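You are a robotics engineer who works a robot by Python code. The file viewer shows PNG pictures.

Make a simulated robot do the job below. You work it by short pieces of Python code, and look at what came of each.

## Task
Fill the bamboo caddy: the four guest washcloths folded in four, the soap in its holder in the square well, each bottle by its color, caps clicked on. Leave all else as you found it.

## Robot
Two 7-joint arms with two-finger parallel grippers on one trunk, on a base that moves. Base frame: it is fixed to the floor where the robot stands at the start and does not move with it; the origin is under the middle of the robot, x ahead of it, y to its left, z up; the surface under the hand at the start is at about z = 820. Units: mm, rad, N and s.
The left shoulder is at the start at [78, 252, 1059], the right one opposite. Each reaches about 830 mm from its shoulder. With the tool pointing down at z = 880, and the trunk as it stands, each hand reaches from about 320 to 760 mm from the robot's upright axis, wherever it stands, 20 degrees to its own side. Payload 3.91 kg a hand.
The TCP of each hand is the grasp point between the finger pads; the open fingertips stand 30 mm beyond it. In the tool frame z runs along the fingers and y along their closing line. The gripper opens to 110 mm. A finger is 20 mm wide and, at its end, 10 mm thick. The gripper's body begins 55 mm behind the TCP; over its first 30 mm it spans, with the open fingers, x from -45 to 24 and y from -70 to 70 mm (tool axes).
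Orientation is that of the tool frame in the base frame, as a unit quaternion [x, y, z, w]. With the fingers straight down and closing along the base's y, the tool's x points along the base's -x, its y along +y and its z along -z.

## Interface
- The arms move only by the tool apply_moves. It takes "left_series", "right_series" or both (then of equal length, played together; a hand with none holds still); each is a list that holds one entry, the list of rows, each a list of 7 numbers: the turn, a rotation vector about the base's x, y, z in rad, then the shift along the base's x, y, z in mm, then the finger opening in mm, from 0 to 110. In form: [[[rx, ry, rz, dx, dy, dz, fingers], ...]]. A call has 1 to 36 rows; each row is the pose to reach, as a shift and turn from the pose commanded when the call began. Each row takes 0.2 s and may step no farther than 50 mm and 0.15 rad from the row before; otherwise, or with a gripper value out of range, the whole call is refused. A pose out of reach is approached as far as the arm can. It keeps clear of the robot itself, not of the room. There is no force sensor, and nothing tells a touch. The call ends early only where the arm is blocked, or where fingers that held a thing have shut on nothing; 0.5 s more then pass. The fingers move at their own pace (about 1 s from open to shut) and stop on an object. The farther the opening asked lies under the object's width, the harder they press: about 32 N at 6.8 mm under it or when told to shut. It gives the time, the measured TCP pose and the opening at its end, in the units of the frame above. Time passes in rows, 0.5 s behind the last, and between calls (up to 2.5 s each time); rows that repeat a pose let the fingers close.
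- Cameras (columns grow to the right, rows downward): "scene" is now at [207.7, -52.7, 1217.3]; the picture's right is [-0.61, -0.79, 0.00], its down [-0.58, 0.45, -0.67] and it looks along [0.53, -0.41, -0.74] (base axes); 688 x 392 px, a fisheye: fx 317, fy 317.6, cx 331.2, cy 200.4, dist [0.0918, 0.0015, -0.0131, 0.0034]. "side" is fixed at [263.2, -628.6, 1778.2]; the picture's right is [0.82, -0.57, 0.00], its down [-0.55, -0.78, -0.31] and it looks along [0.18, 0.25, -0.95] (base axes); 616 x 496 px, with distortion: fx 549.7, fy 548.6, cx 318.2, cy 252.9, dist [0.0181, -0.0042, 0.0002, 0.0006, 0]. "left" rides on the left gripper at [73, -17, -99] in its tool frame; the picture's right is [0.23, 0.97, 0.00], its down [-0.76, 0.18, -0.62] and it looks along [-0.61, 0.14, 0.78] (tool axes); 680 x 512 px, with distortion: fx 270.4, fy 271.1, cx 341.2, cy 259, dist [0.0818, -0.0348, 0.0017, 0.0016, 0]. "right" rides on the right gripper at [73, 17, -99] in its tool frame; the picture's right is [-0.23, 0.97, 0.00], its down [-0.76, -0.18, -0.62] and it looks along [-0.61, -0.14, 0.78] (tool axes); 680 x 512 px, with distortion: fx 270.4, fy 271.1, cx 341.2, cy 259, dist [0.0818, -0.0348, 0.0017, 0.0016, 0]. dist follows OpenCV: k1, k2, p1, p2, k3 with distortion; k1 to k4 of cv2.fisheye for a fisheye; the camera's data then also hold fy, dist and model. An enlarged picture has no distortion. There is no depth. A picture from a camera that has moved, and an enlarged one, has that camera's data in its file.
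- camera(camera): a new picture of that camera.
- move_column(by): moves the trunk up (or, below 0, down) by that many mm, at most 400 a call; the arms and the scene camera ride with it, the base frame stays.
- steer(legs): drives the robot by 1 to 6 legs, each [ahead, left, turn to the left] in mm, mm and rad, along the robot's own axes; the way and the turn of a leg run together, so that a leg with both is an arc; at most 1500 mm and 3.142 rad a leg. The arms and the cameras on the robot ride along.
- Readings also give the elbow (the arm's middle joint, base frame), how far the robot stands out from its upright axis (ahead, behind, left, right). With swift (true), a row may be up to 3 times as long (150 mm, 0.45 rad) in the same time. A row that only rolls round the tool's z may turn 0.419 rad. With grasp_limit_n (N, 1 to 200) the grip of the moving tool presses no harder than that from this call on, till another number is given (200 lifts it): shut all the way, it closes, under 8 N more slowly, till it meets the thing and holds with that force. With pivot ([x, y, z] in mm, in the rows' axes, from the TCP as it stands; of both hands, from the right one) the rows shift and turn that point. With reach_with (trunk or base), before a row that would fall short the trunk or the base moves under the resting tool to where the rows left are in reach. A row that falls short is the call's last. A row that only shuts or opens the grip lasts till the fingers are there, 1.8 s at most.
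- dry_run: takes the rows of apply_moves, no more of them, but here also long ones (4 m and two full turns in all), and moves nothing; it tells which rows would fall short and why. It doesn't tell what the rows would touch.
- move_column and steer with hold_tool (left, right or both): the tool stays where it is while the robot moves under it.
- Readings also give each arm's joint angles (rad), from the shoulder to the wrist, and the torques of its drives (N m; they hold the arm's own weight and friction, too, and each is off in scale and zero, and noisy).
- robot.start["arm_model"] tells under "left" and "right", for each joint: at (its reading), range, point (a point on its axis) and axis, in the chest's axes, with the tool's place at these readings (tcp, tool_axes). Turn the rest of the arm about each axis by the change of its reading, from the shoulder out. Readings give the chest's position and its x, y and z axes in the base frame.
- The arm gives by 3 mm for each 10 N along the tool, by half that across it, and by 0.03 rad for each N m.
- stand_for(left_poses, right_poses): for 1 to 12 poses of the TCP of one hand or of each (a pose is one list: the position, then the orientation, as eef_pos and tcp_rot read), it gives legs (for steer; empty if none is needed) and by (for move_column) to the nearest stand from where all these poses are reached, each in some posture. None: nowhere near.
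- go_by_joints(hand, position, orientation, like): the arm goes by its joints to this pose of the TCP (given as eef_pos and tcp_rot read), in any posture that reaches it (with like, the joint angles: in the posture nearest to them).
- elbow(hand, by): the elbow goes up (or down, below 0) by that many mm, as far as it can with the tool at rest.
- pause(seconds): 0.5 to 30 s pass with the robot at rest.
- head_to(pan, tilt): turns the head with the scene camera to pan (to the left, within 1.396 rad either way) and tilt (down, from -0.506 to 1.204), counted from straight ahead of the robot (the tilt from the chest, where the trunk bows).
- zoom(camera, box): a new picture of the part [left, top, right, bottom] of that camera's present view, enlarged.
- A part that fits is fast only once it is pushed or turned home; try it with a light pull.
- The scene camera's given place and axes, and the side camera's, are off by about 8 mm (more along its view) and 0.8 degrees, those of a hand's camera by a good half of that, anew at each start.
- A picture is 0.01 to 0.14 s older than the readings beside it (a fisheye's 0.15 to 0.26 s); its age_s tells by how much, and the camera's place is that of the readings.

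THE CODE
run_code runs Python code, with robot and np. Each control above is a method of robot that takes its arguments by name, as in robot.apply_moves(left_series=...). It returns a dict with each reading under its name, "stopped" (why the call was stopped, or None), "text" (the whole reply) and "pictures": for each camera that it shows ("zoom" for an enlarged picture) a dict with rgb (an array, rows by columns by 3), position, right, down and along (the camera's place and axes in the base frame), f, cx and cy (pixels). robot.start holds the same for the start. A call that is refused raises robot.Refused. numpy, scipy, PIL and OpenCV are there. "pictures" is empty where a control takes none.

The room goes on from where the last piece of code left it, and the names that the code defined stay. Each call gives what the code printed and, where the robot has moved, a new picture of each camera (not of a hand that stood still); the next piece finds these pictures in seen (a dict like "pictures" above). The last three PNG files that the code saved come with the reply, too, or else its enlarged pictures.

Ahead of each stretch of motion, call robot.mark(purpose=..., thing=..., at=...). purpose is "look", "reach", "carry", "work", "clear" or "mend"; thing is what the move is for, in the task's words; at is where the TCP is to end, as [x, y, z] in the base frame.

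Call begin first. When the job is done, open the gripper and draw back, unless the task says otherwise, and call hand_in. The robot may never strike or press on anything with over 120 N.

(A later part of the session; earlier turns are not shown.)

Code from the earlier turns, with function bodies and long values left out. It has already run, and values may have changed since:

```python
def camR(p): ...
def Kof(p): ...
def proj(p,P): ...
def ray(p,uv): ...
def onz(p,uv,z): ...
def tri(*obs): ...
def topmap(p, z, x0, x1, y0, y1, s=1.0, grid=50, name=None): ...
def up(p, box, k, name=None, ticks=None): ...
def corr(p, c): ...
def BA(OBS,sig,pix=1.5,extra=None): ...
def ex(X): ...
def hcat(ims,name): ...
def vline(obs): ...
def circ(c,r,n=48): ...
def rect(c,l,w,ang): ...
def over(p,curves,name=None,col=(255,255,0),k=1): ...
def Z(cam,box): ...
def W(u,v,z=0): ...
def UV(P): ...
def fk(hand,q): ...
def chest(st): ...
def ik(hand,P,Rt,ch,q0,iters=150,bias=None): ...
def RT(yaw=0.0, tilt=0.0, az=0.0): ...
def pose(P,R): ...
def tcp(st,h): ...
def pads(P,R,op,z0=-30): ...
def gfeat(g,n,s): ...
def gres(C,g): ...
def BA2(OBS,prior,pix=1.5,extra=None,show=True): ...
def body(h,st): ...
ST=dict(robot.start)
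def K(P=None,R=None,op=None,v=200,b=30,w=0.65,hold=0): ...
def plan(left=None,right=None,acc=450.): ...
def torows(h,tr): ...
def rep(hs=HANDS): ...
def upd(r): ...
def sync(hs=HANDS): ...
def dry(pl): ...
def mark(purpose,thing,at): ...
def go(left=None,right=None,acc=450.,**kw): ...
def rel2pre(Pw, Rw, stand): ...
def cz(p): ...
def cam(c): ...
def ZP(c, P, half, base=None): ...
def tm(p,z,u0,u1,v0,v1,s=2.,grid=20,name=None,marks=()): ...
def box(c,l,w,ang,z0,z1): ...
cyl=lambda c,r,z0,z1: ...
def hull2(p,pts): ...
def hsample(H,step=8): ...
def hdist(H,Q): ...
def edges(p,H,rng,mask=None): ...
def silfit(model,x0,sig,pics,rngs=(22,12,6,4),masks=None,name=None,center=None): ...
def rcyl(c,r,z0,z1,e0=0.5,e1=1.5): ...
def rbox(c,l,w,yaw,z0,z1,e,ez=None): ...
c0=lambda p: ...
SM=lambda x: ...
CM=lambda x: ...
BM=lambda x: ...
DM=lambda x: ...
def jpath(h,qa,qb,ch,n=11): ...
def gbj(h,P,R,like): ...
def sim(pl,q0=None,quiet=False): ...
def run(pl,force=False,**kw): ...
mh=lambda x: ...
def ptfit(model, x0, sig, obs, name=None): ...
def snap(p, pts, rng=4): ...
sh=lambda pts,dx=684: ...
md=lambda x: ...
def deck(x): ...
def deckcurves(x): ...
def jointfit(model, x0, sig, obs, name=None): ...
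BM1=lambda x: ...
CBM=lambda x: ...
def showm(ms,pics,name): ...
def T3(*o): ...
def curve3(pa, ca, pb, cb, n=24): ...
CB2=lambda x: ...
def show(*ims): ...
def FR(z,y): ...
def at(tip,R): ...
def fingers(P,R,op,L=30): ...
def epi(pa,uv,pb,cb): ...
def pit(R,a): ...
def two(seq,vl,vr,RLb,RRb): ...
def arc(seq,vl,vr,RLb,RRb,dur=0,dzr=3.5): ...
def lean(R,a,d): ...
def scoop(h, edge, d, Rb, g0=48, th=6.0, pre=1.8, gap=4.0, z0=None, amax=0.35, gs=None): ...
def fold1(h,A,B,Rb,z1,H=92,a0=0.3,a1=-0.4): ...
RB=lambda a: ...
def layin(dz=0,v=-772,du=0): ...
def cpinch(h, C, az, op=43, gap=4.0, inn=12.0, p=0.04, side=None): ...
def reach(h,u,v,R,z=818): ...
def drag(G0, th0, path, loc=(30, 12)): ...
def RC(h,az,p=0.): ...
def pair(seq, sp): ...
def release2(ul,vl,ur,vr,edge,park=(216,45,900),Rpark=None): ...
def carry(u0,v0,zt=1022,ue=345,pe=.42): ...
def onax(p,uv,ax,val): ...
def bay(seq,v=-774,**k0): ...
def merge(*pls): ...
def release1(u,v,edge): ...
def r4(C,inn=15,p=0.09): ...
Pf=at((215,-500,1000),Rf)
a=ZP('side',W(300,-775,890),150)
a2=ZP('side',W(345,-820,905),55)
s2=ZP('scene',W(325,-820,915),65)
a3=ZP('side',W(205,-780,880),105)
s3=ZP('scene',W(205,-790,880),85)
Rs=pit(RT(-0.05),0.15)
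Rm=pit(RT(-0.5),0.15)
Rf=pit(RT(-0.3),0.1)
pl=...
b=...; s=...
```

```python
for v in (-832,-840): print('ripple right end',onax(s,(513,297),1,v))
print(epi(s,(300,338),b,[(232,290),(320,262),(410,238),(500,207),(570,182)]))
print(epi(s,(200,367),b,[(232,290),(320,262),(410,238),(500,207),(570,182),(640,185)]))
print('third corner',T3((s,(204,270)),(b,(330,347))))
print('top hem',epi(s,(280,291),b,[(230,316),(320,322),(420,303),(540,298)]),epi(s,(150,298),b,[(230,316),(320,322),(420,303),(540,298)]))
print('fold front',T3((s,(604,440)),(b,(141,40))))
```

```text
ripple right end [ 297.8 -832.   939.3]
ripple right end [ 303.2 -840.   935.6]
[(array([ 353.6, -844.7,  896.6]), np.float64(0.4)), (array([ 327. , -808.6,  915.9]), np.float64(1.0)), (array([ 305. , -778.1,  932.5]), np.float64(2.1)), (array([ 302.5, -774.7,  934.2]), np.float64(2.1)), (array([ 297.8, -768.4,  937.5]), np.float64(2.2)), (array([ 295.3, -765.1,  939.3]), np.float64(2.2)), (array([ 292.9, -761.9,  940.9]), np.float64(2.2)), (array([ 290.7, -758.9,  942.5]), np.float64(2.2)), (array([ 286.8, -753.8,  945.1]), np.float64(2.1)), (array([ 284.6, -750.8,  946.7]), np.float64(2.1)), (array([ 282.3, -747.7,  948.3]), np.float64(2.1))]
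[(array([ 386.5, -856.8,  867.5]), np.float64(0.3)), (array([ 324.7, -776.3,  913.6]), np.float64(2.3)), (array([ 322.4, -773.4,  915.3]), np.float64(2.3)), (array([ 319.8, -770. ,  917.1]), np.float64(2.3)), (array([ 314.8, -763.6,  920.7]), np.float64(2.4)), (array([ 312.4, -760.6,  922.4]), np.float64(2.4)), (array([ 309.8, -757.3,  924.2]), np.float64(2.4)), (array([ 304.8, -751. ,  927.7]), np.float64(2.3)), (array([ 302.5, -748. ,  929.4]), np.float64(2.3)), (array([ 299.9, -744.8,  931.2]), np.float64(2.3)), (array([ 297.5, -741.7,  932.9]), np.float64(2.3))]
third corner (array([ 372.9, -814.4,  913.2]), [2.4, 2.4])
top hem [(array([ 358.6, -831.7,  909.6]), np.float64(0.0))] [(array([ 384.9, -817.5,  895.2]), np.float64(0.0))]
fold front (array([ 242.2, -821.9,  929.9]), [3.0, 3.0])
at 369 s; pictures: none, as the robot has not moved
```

```python
pl=plan(right=[K(at((301,-800,934),Rs),Rs,40,v=45,b=8),K(at((321,-800,917),Rs),Rs,v=35,b=0),
               K(at((324,-800,985),Rs),Rs,v=110,b=20),K(at((285,-700,1003),Rs),Rs,55,v=200,b=50),K(at((205,-450,1000),Rf),Rf,v=200)])
if sim(pl):
    i=int(np.argmin([UV(p_[0])[2] for p_ in pl['right']]))
    mark('mend','red washcloth',pl['right'][i][0]); r=run({'right':pl['right'][:i+1]})
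    b=ZP('right',W(345,-800,915),80); s=ZP('scene',W(320,-800,915),90); show(b,s)
    mark('clear','red washcloth',pl['right'][-1][0]); r=run({'right':pl['right'][i+1:]})
    a=ZP('side',W(300,-775,890),150); s=ZP('scene',W(295,-775,890),135); show(a,s)
    show(tm(a,912,160,450,-900,-650,s=2.4,grid=20))
```

```text
sim right 20 rows; elbow min [ -53. -733. 1113.] max [  22. -657. 1188.] wrist max u 289 min v -800 q [ 2.61  0.75 -1.78  1.73  1.85 -1.59  1.25] margin [0.36 1.06 0.75 0.24 1.01 0.38 1.75] err 0.001 
6 rows
right uvz [ 316.  -798.6  949.9] err [-0.1  1.4  0.3] rot [0.006 0.003 0.008] op 40.2 elb [  -1. -693. 1112.] q [ 2.31  0.79 -1.78  0.54  1.75 -1.5  -0.22] tq [19.1 -1.7  3.7 -0.5 -0.1  0.3  0. ]
t 370.4 stopped None chest [68.5, -45.2, 1081.5]
14 rows
right uvz [ 201.8 -449.5 1032.4] err [ 0.1  0.5 -0.4] rot [ 0.001 -0.001  0.009] op 55.4 elb [ -17. -683. 1189.] q [ 2.62  0.75 -1.79  1.73  1.86 -1.58  1.24] tq [16.1 -2.5  7.6 -2.4  0.   0.  -0.1]
t 374.1 stopped None chest [68.6, -45.3, 1080.2]
at 374 s; pictures: scene, right, side, s158.png, s159.png, s160.png
```

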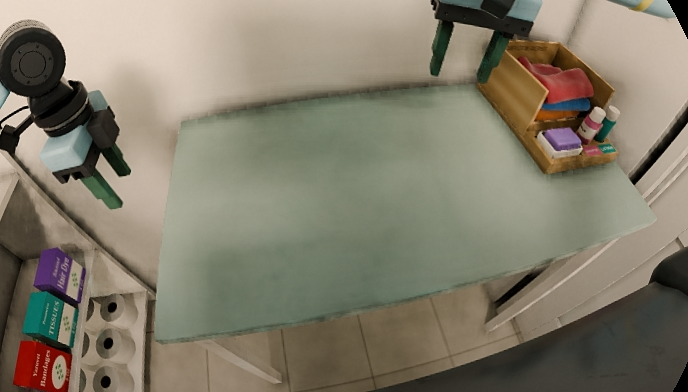

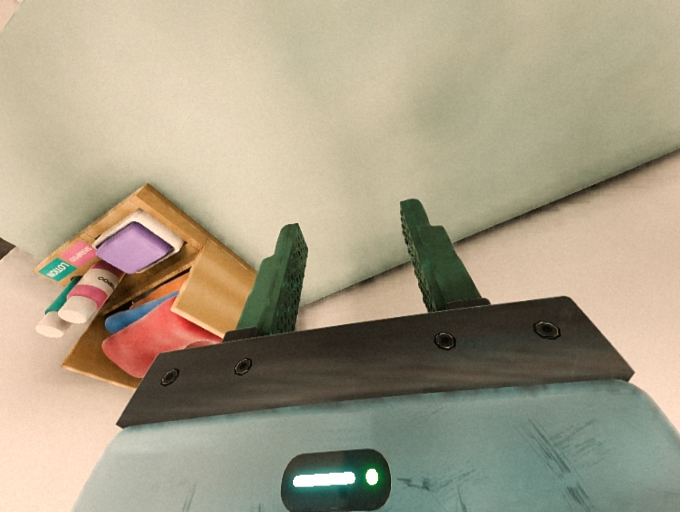

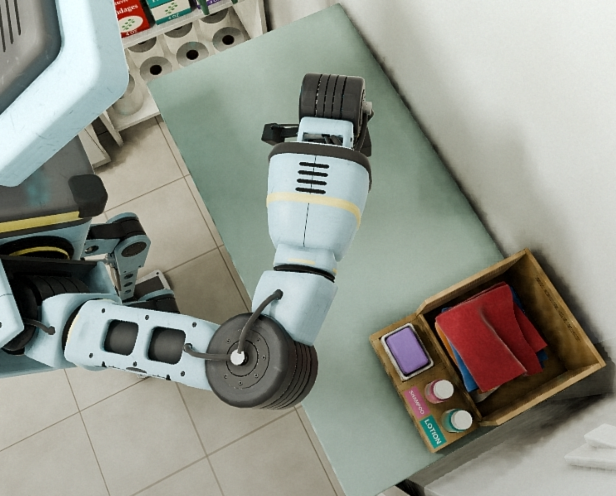

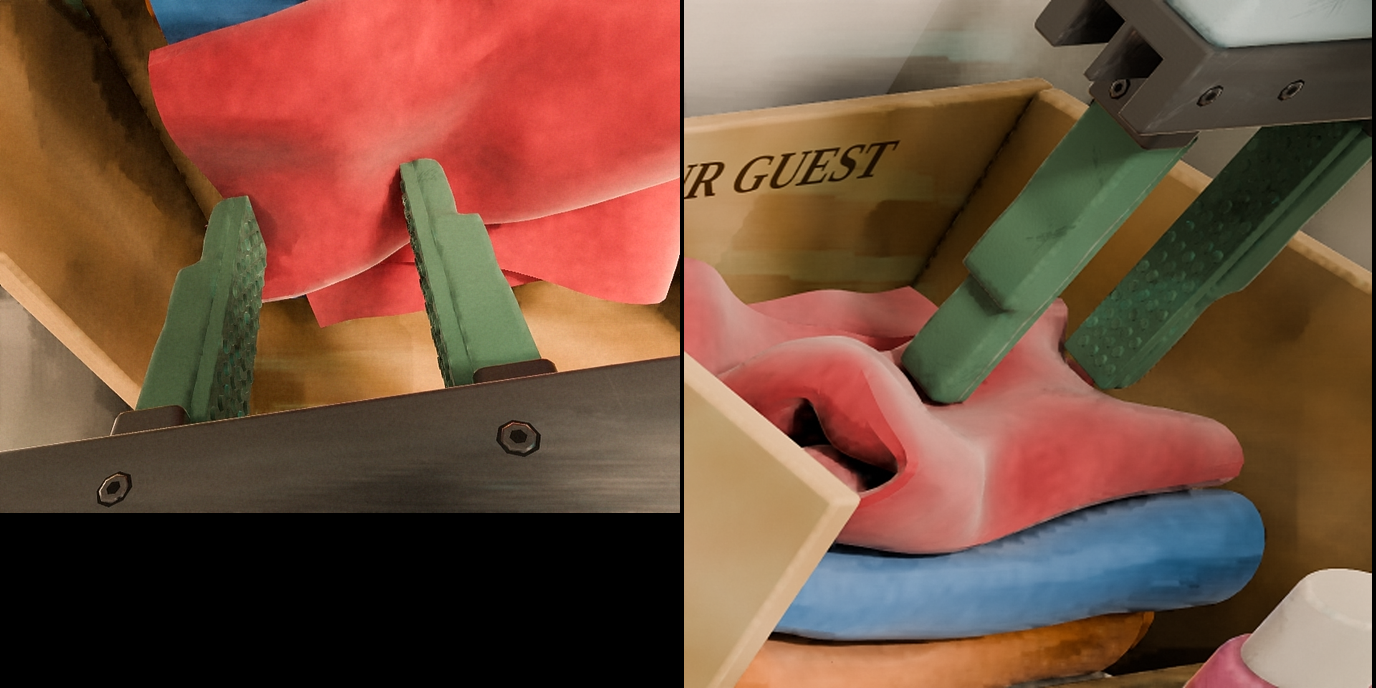

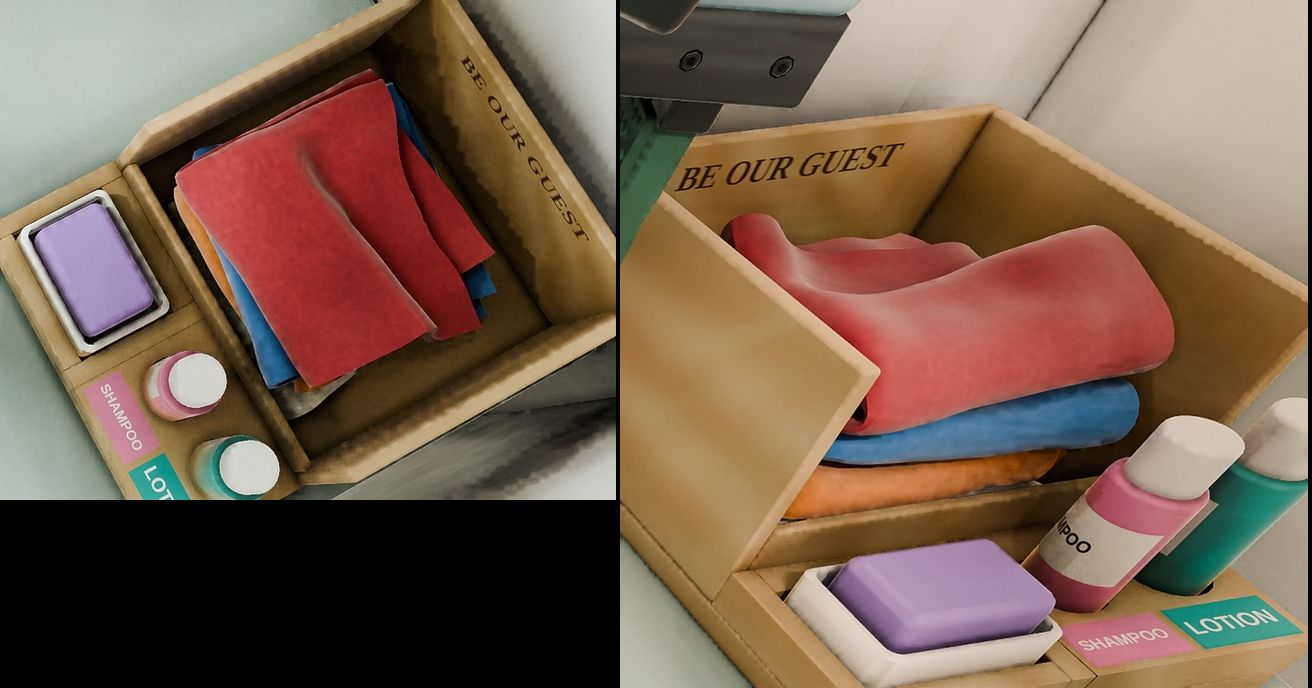

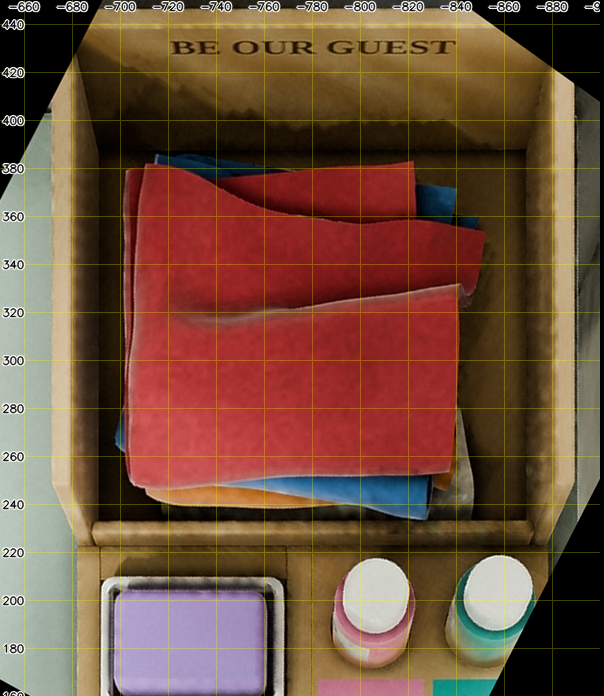

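```python
print('crest right',T3((a,(432,328)),(s,(478,226))))
print('third corner',T3((a,(495,253)),(s,(280,234))))
for q in ((200,252),(270,247),(335,243)): print('top hem',epi(s,q,a,[(397,125),(402,170),(425,225),(465,280),(481,325)]))
Rs=pit(RT(-0.03),0.45)
pl=plan(right=[K(at((275,-700,1003),pit(RT(-0.15),.3)),pit(RT(-0.15),.3),40,v=200,b=50),K(at((328,-800,978),Rs),Rs,30,v=170,b=20),K(at((355,-800,906),Rs),Rs,v=80,b=3),K(at((379,-800,904),Rs),Rs,v=30)])
sim(pl)
show(over(a,fingers(at((355,-800,906),Rs),Rs,30,L=5)+fingers(at((379,-800,904),Rs),Rs,30,L=5)),over(s,fingers(at((355,-800,906),Rs),Rs,30,L=50)))
```

```text
crest right (array([ 317.7, -839.2,  940.6]), [1.3, 1.3])
third corner (array([ 386. , -823.1,  903.9]), [0.4, 0.4])
top hem [(array([ 363.3, -758.3,  913.8]), np.float64(0.1))]
top hem [(array([ 356.3, -787. ,  916.6]), np.float64(0.0))]
top hem [(array([ 359.7, -826.2,  912.4]), np.float64(0.0))]
sim right 20 rows; elbow min [ -86. -757. 1097.] max [ -13. -688. 1188.] wrist max u 281 min v -800 q [ 2.26  0.85 -1.77  0.66  1.8  -1.14 -0.19] margin [0.34 1.17 0.75 0.62 1.01 0.42 1.78] err 0.001
at 374 s; pictures: s161.png
```

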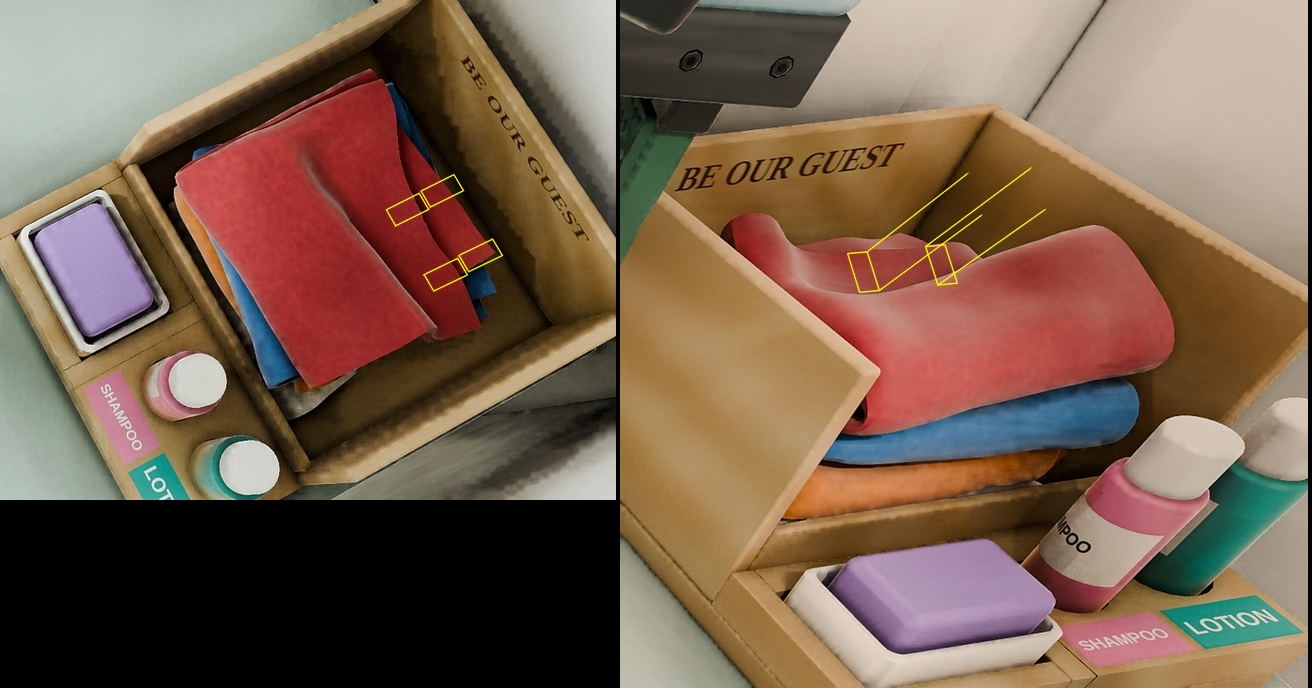

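```python
pl=plan(right=[K(at((275,-700,1003),pit(RT(-0.15),.3)),pit(RT(-0.15),.3),40,v=200,b=50),K(at((330,-798,978),Rs),Rs,30,v=170,b=20),K(at((352,-798,908),Rs),Rs,v=80,b=3),K(at((376,-798,905),Rs),Rs,v=30)])
mark('mend','red washcloth',pl['right'][-1][0])
r=run(pl)
b=ZP('right',W(335,-795,915),90); s=ZP('scene',W(325,-795,915),95); show(b,s)
```

```text
20 rows
right uvz [ 362.3 -797.8  934.4] err [ 0.6  0.2 -0.3] rot [0.002 0.002 0.009] op 30.2 elb [ -16. -712. 1097.] q [ 2.27  0.87 -1.77  0.69  1.79 -1.14 -0.18] tq [18.3 -2.2  5.  -1.   0.   0.4 -0. ]
t 379.0 stopped None chest [68.5, -45.2, 1080.0]
at 379 s; pictures: scene, right, side, s162.png
```

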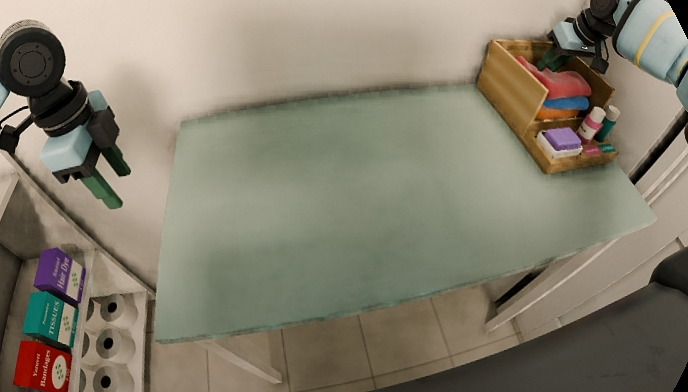

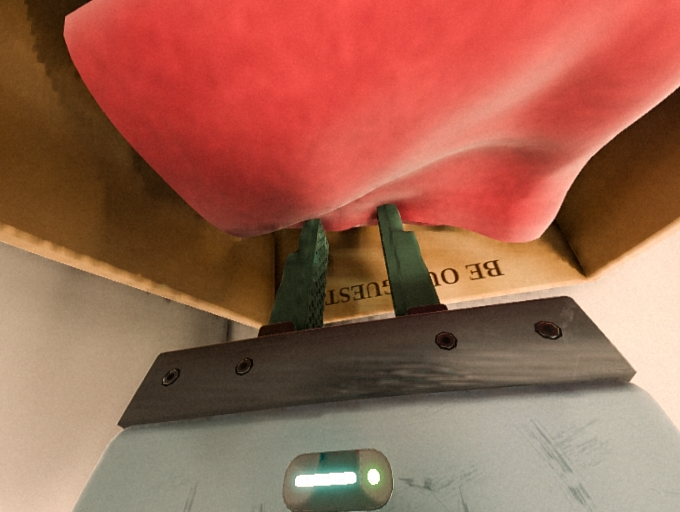

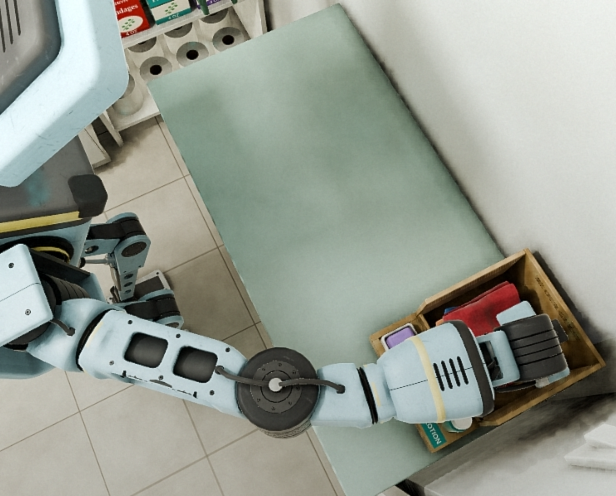

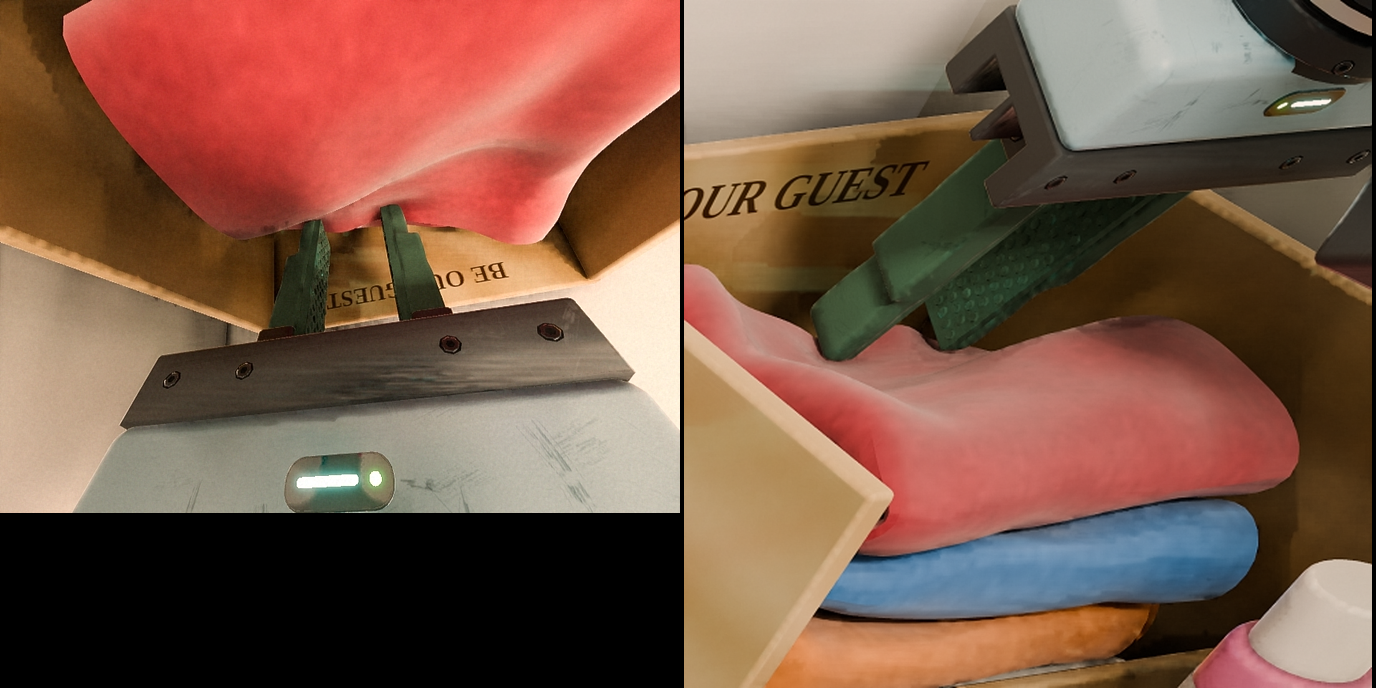

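```python
print('arch',onax(s,(470,319),1,-842))
Rf=pit(RT(-0.1),0.2)
mark('clear','red washcloth',at((205,-440,1000),Rf))
pl=plan(right=[K(at((381,-798,905),Rs),Rs,30,v=30,b=2),K(at((368,-798,975),Rs),Rs,v=110,b=20),K(at((300,-700,1003),pit(RT(-0.05),.35)),pit(RT(-0.05),.35),55,v=200,b=50),K(at((205,-440,1000),Rf),Rf,v=200)])
r=run(pl)
a=ZP('side',W(300,-775,890),150); s=ZP('scene',W(295,-775,890),135); show(a,s)
show(tm(a,912,160,450,-900,-650,s=2.4,grid=20))
```

```text
arch [ 326.2 -842.   924.3]
16 rows
right uvz [ 199.2 -439.9 1031.6] err [ 0.8  0.1 -0.7] rot [ 0.001 -0.001  0.003] op 56.2 elb [ -23. -686. 1194.] q [ 2.65  0.77 -1.81  1.82  1.79 -1.51  1.12] tq [16.2 -2.3  7.8 -2.4 -0.1  0.1 -0. ]
t 382.7 stopped None chest [68.6, -45.4, 1080.4]
at 383 s; pictures: scene, right, side, s163.png, s164.png
```

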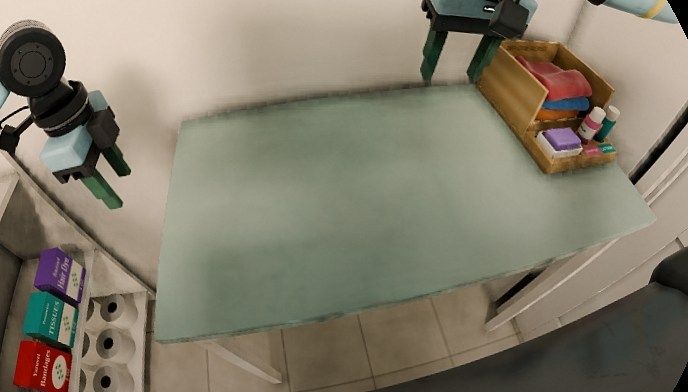

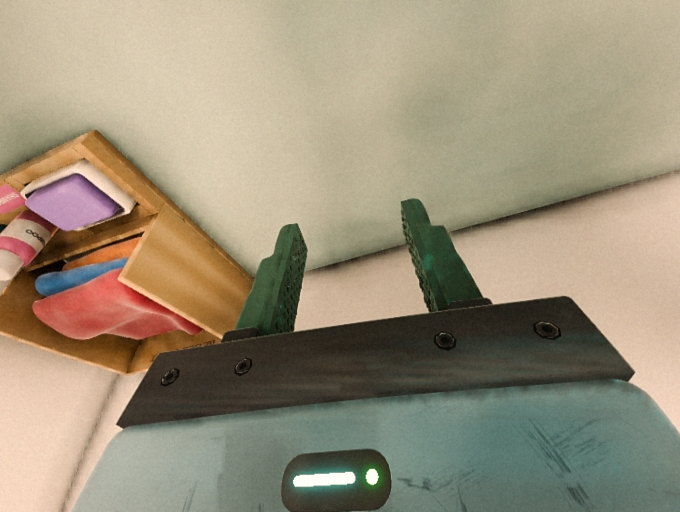

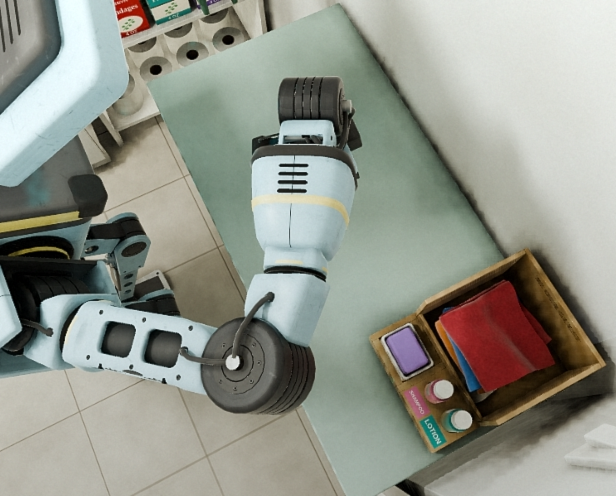

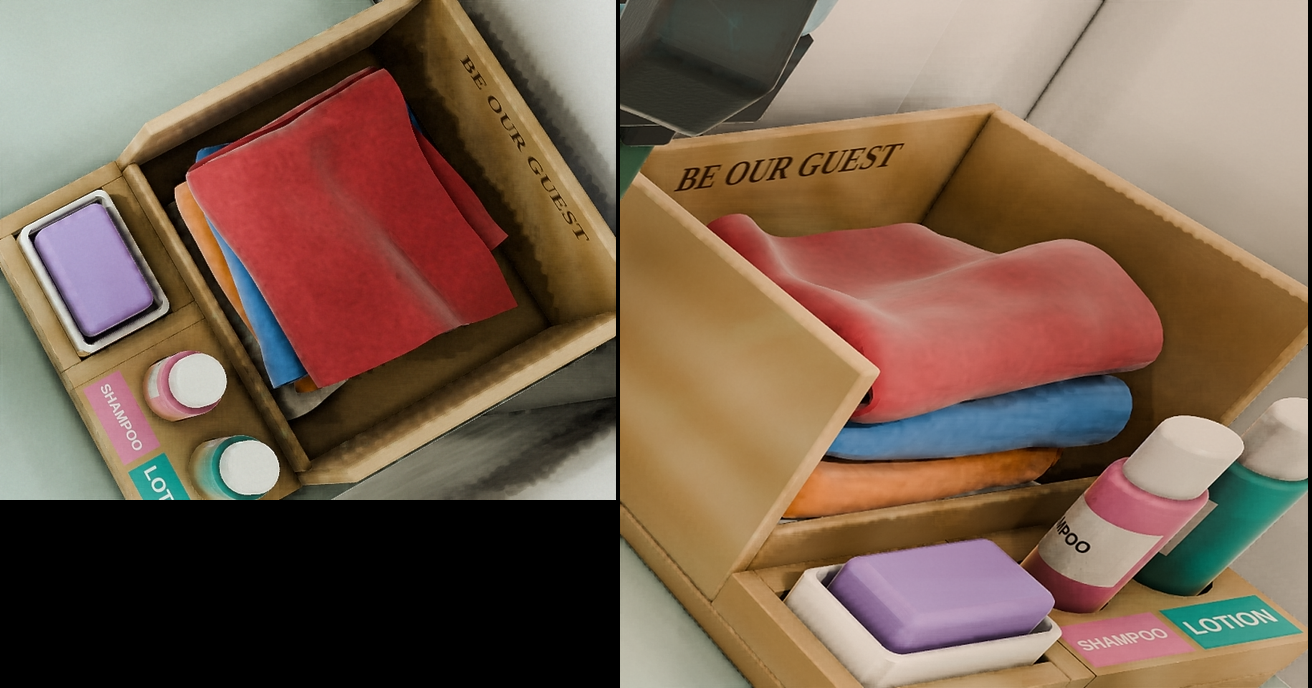

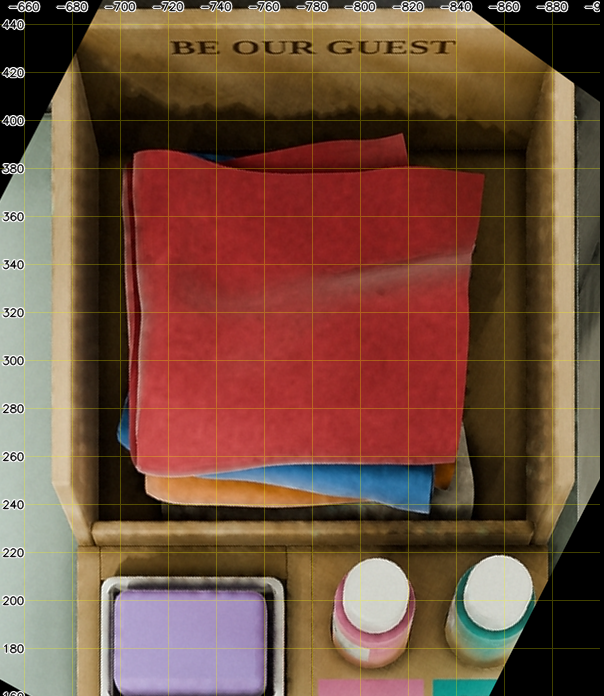

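```python
d=cam('side'); show(robot.start['pictures']['side']['rgb'],d)
print(ST['left_opening'],ST['right_opening'])
```

```text
49.4 56.2
at 383 s; pictures: s165.png
```

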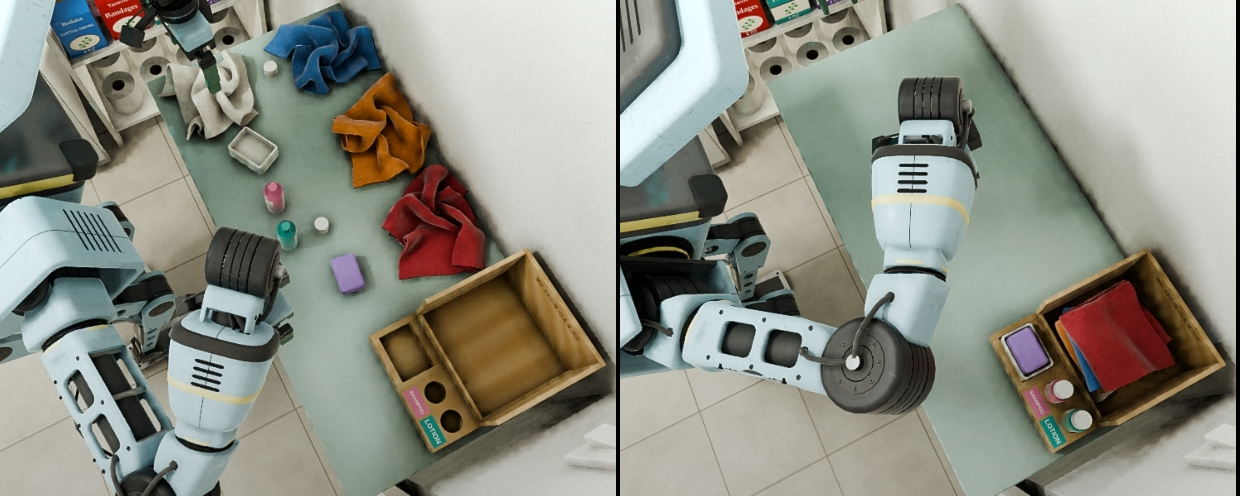

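Request:
hand_in()

```text
Handed in.
```

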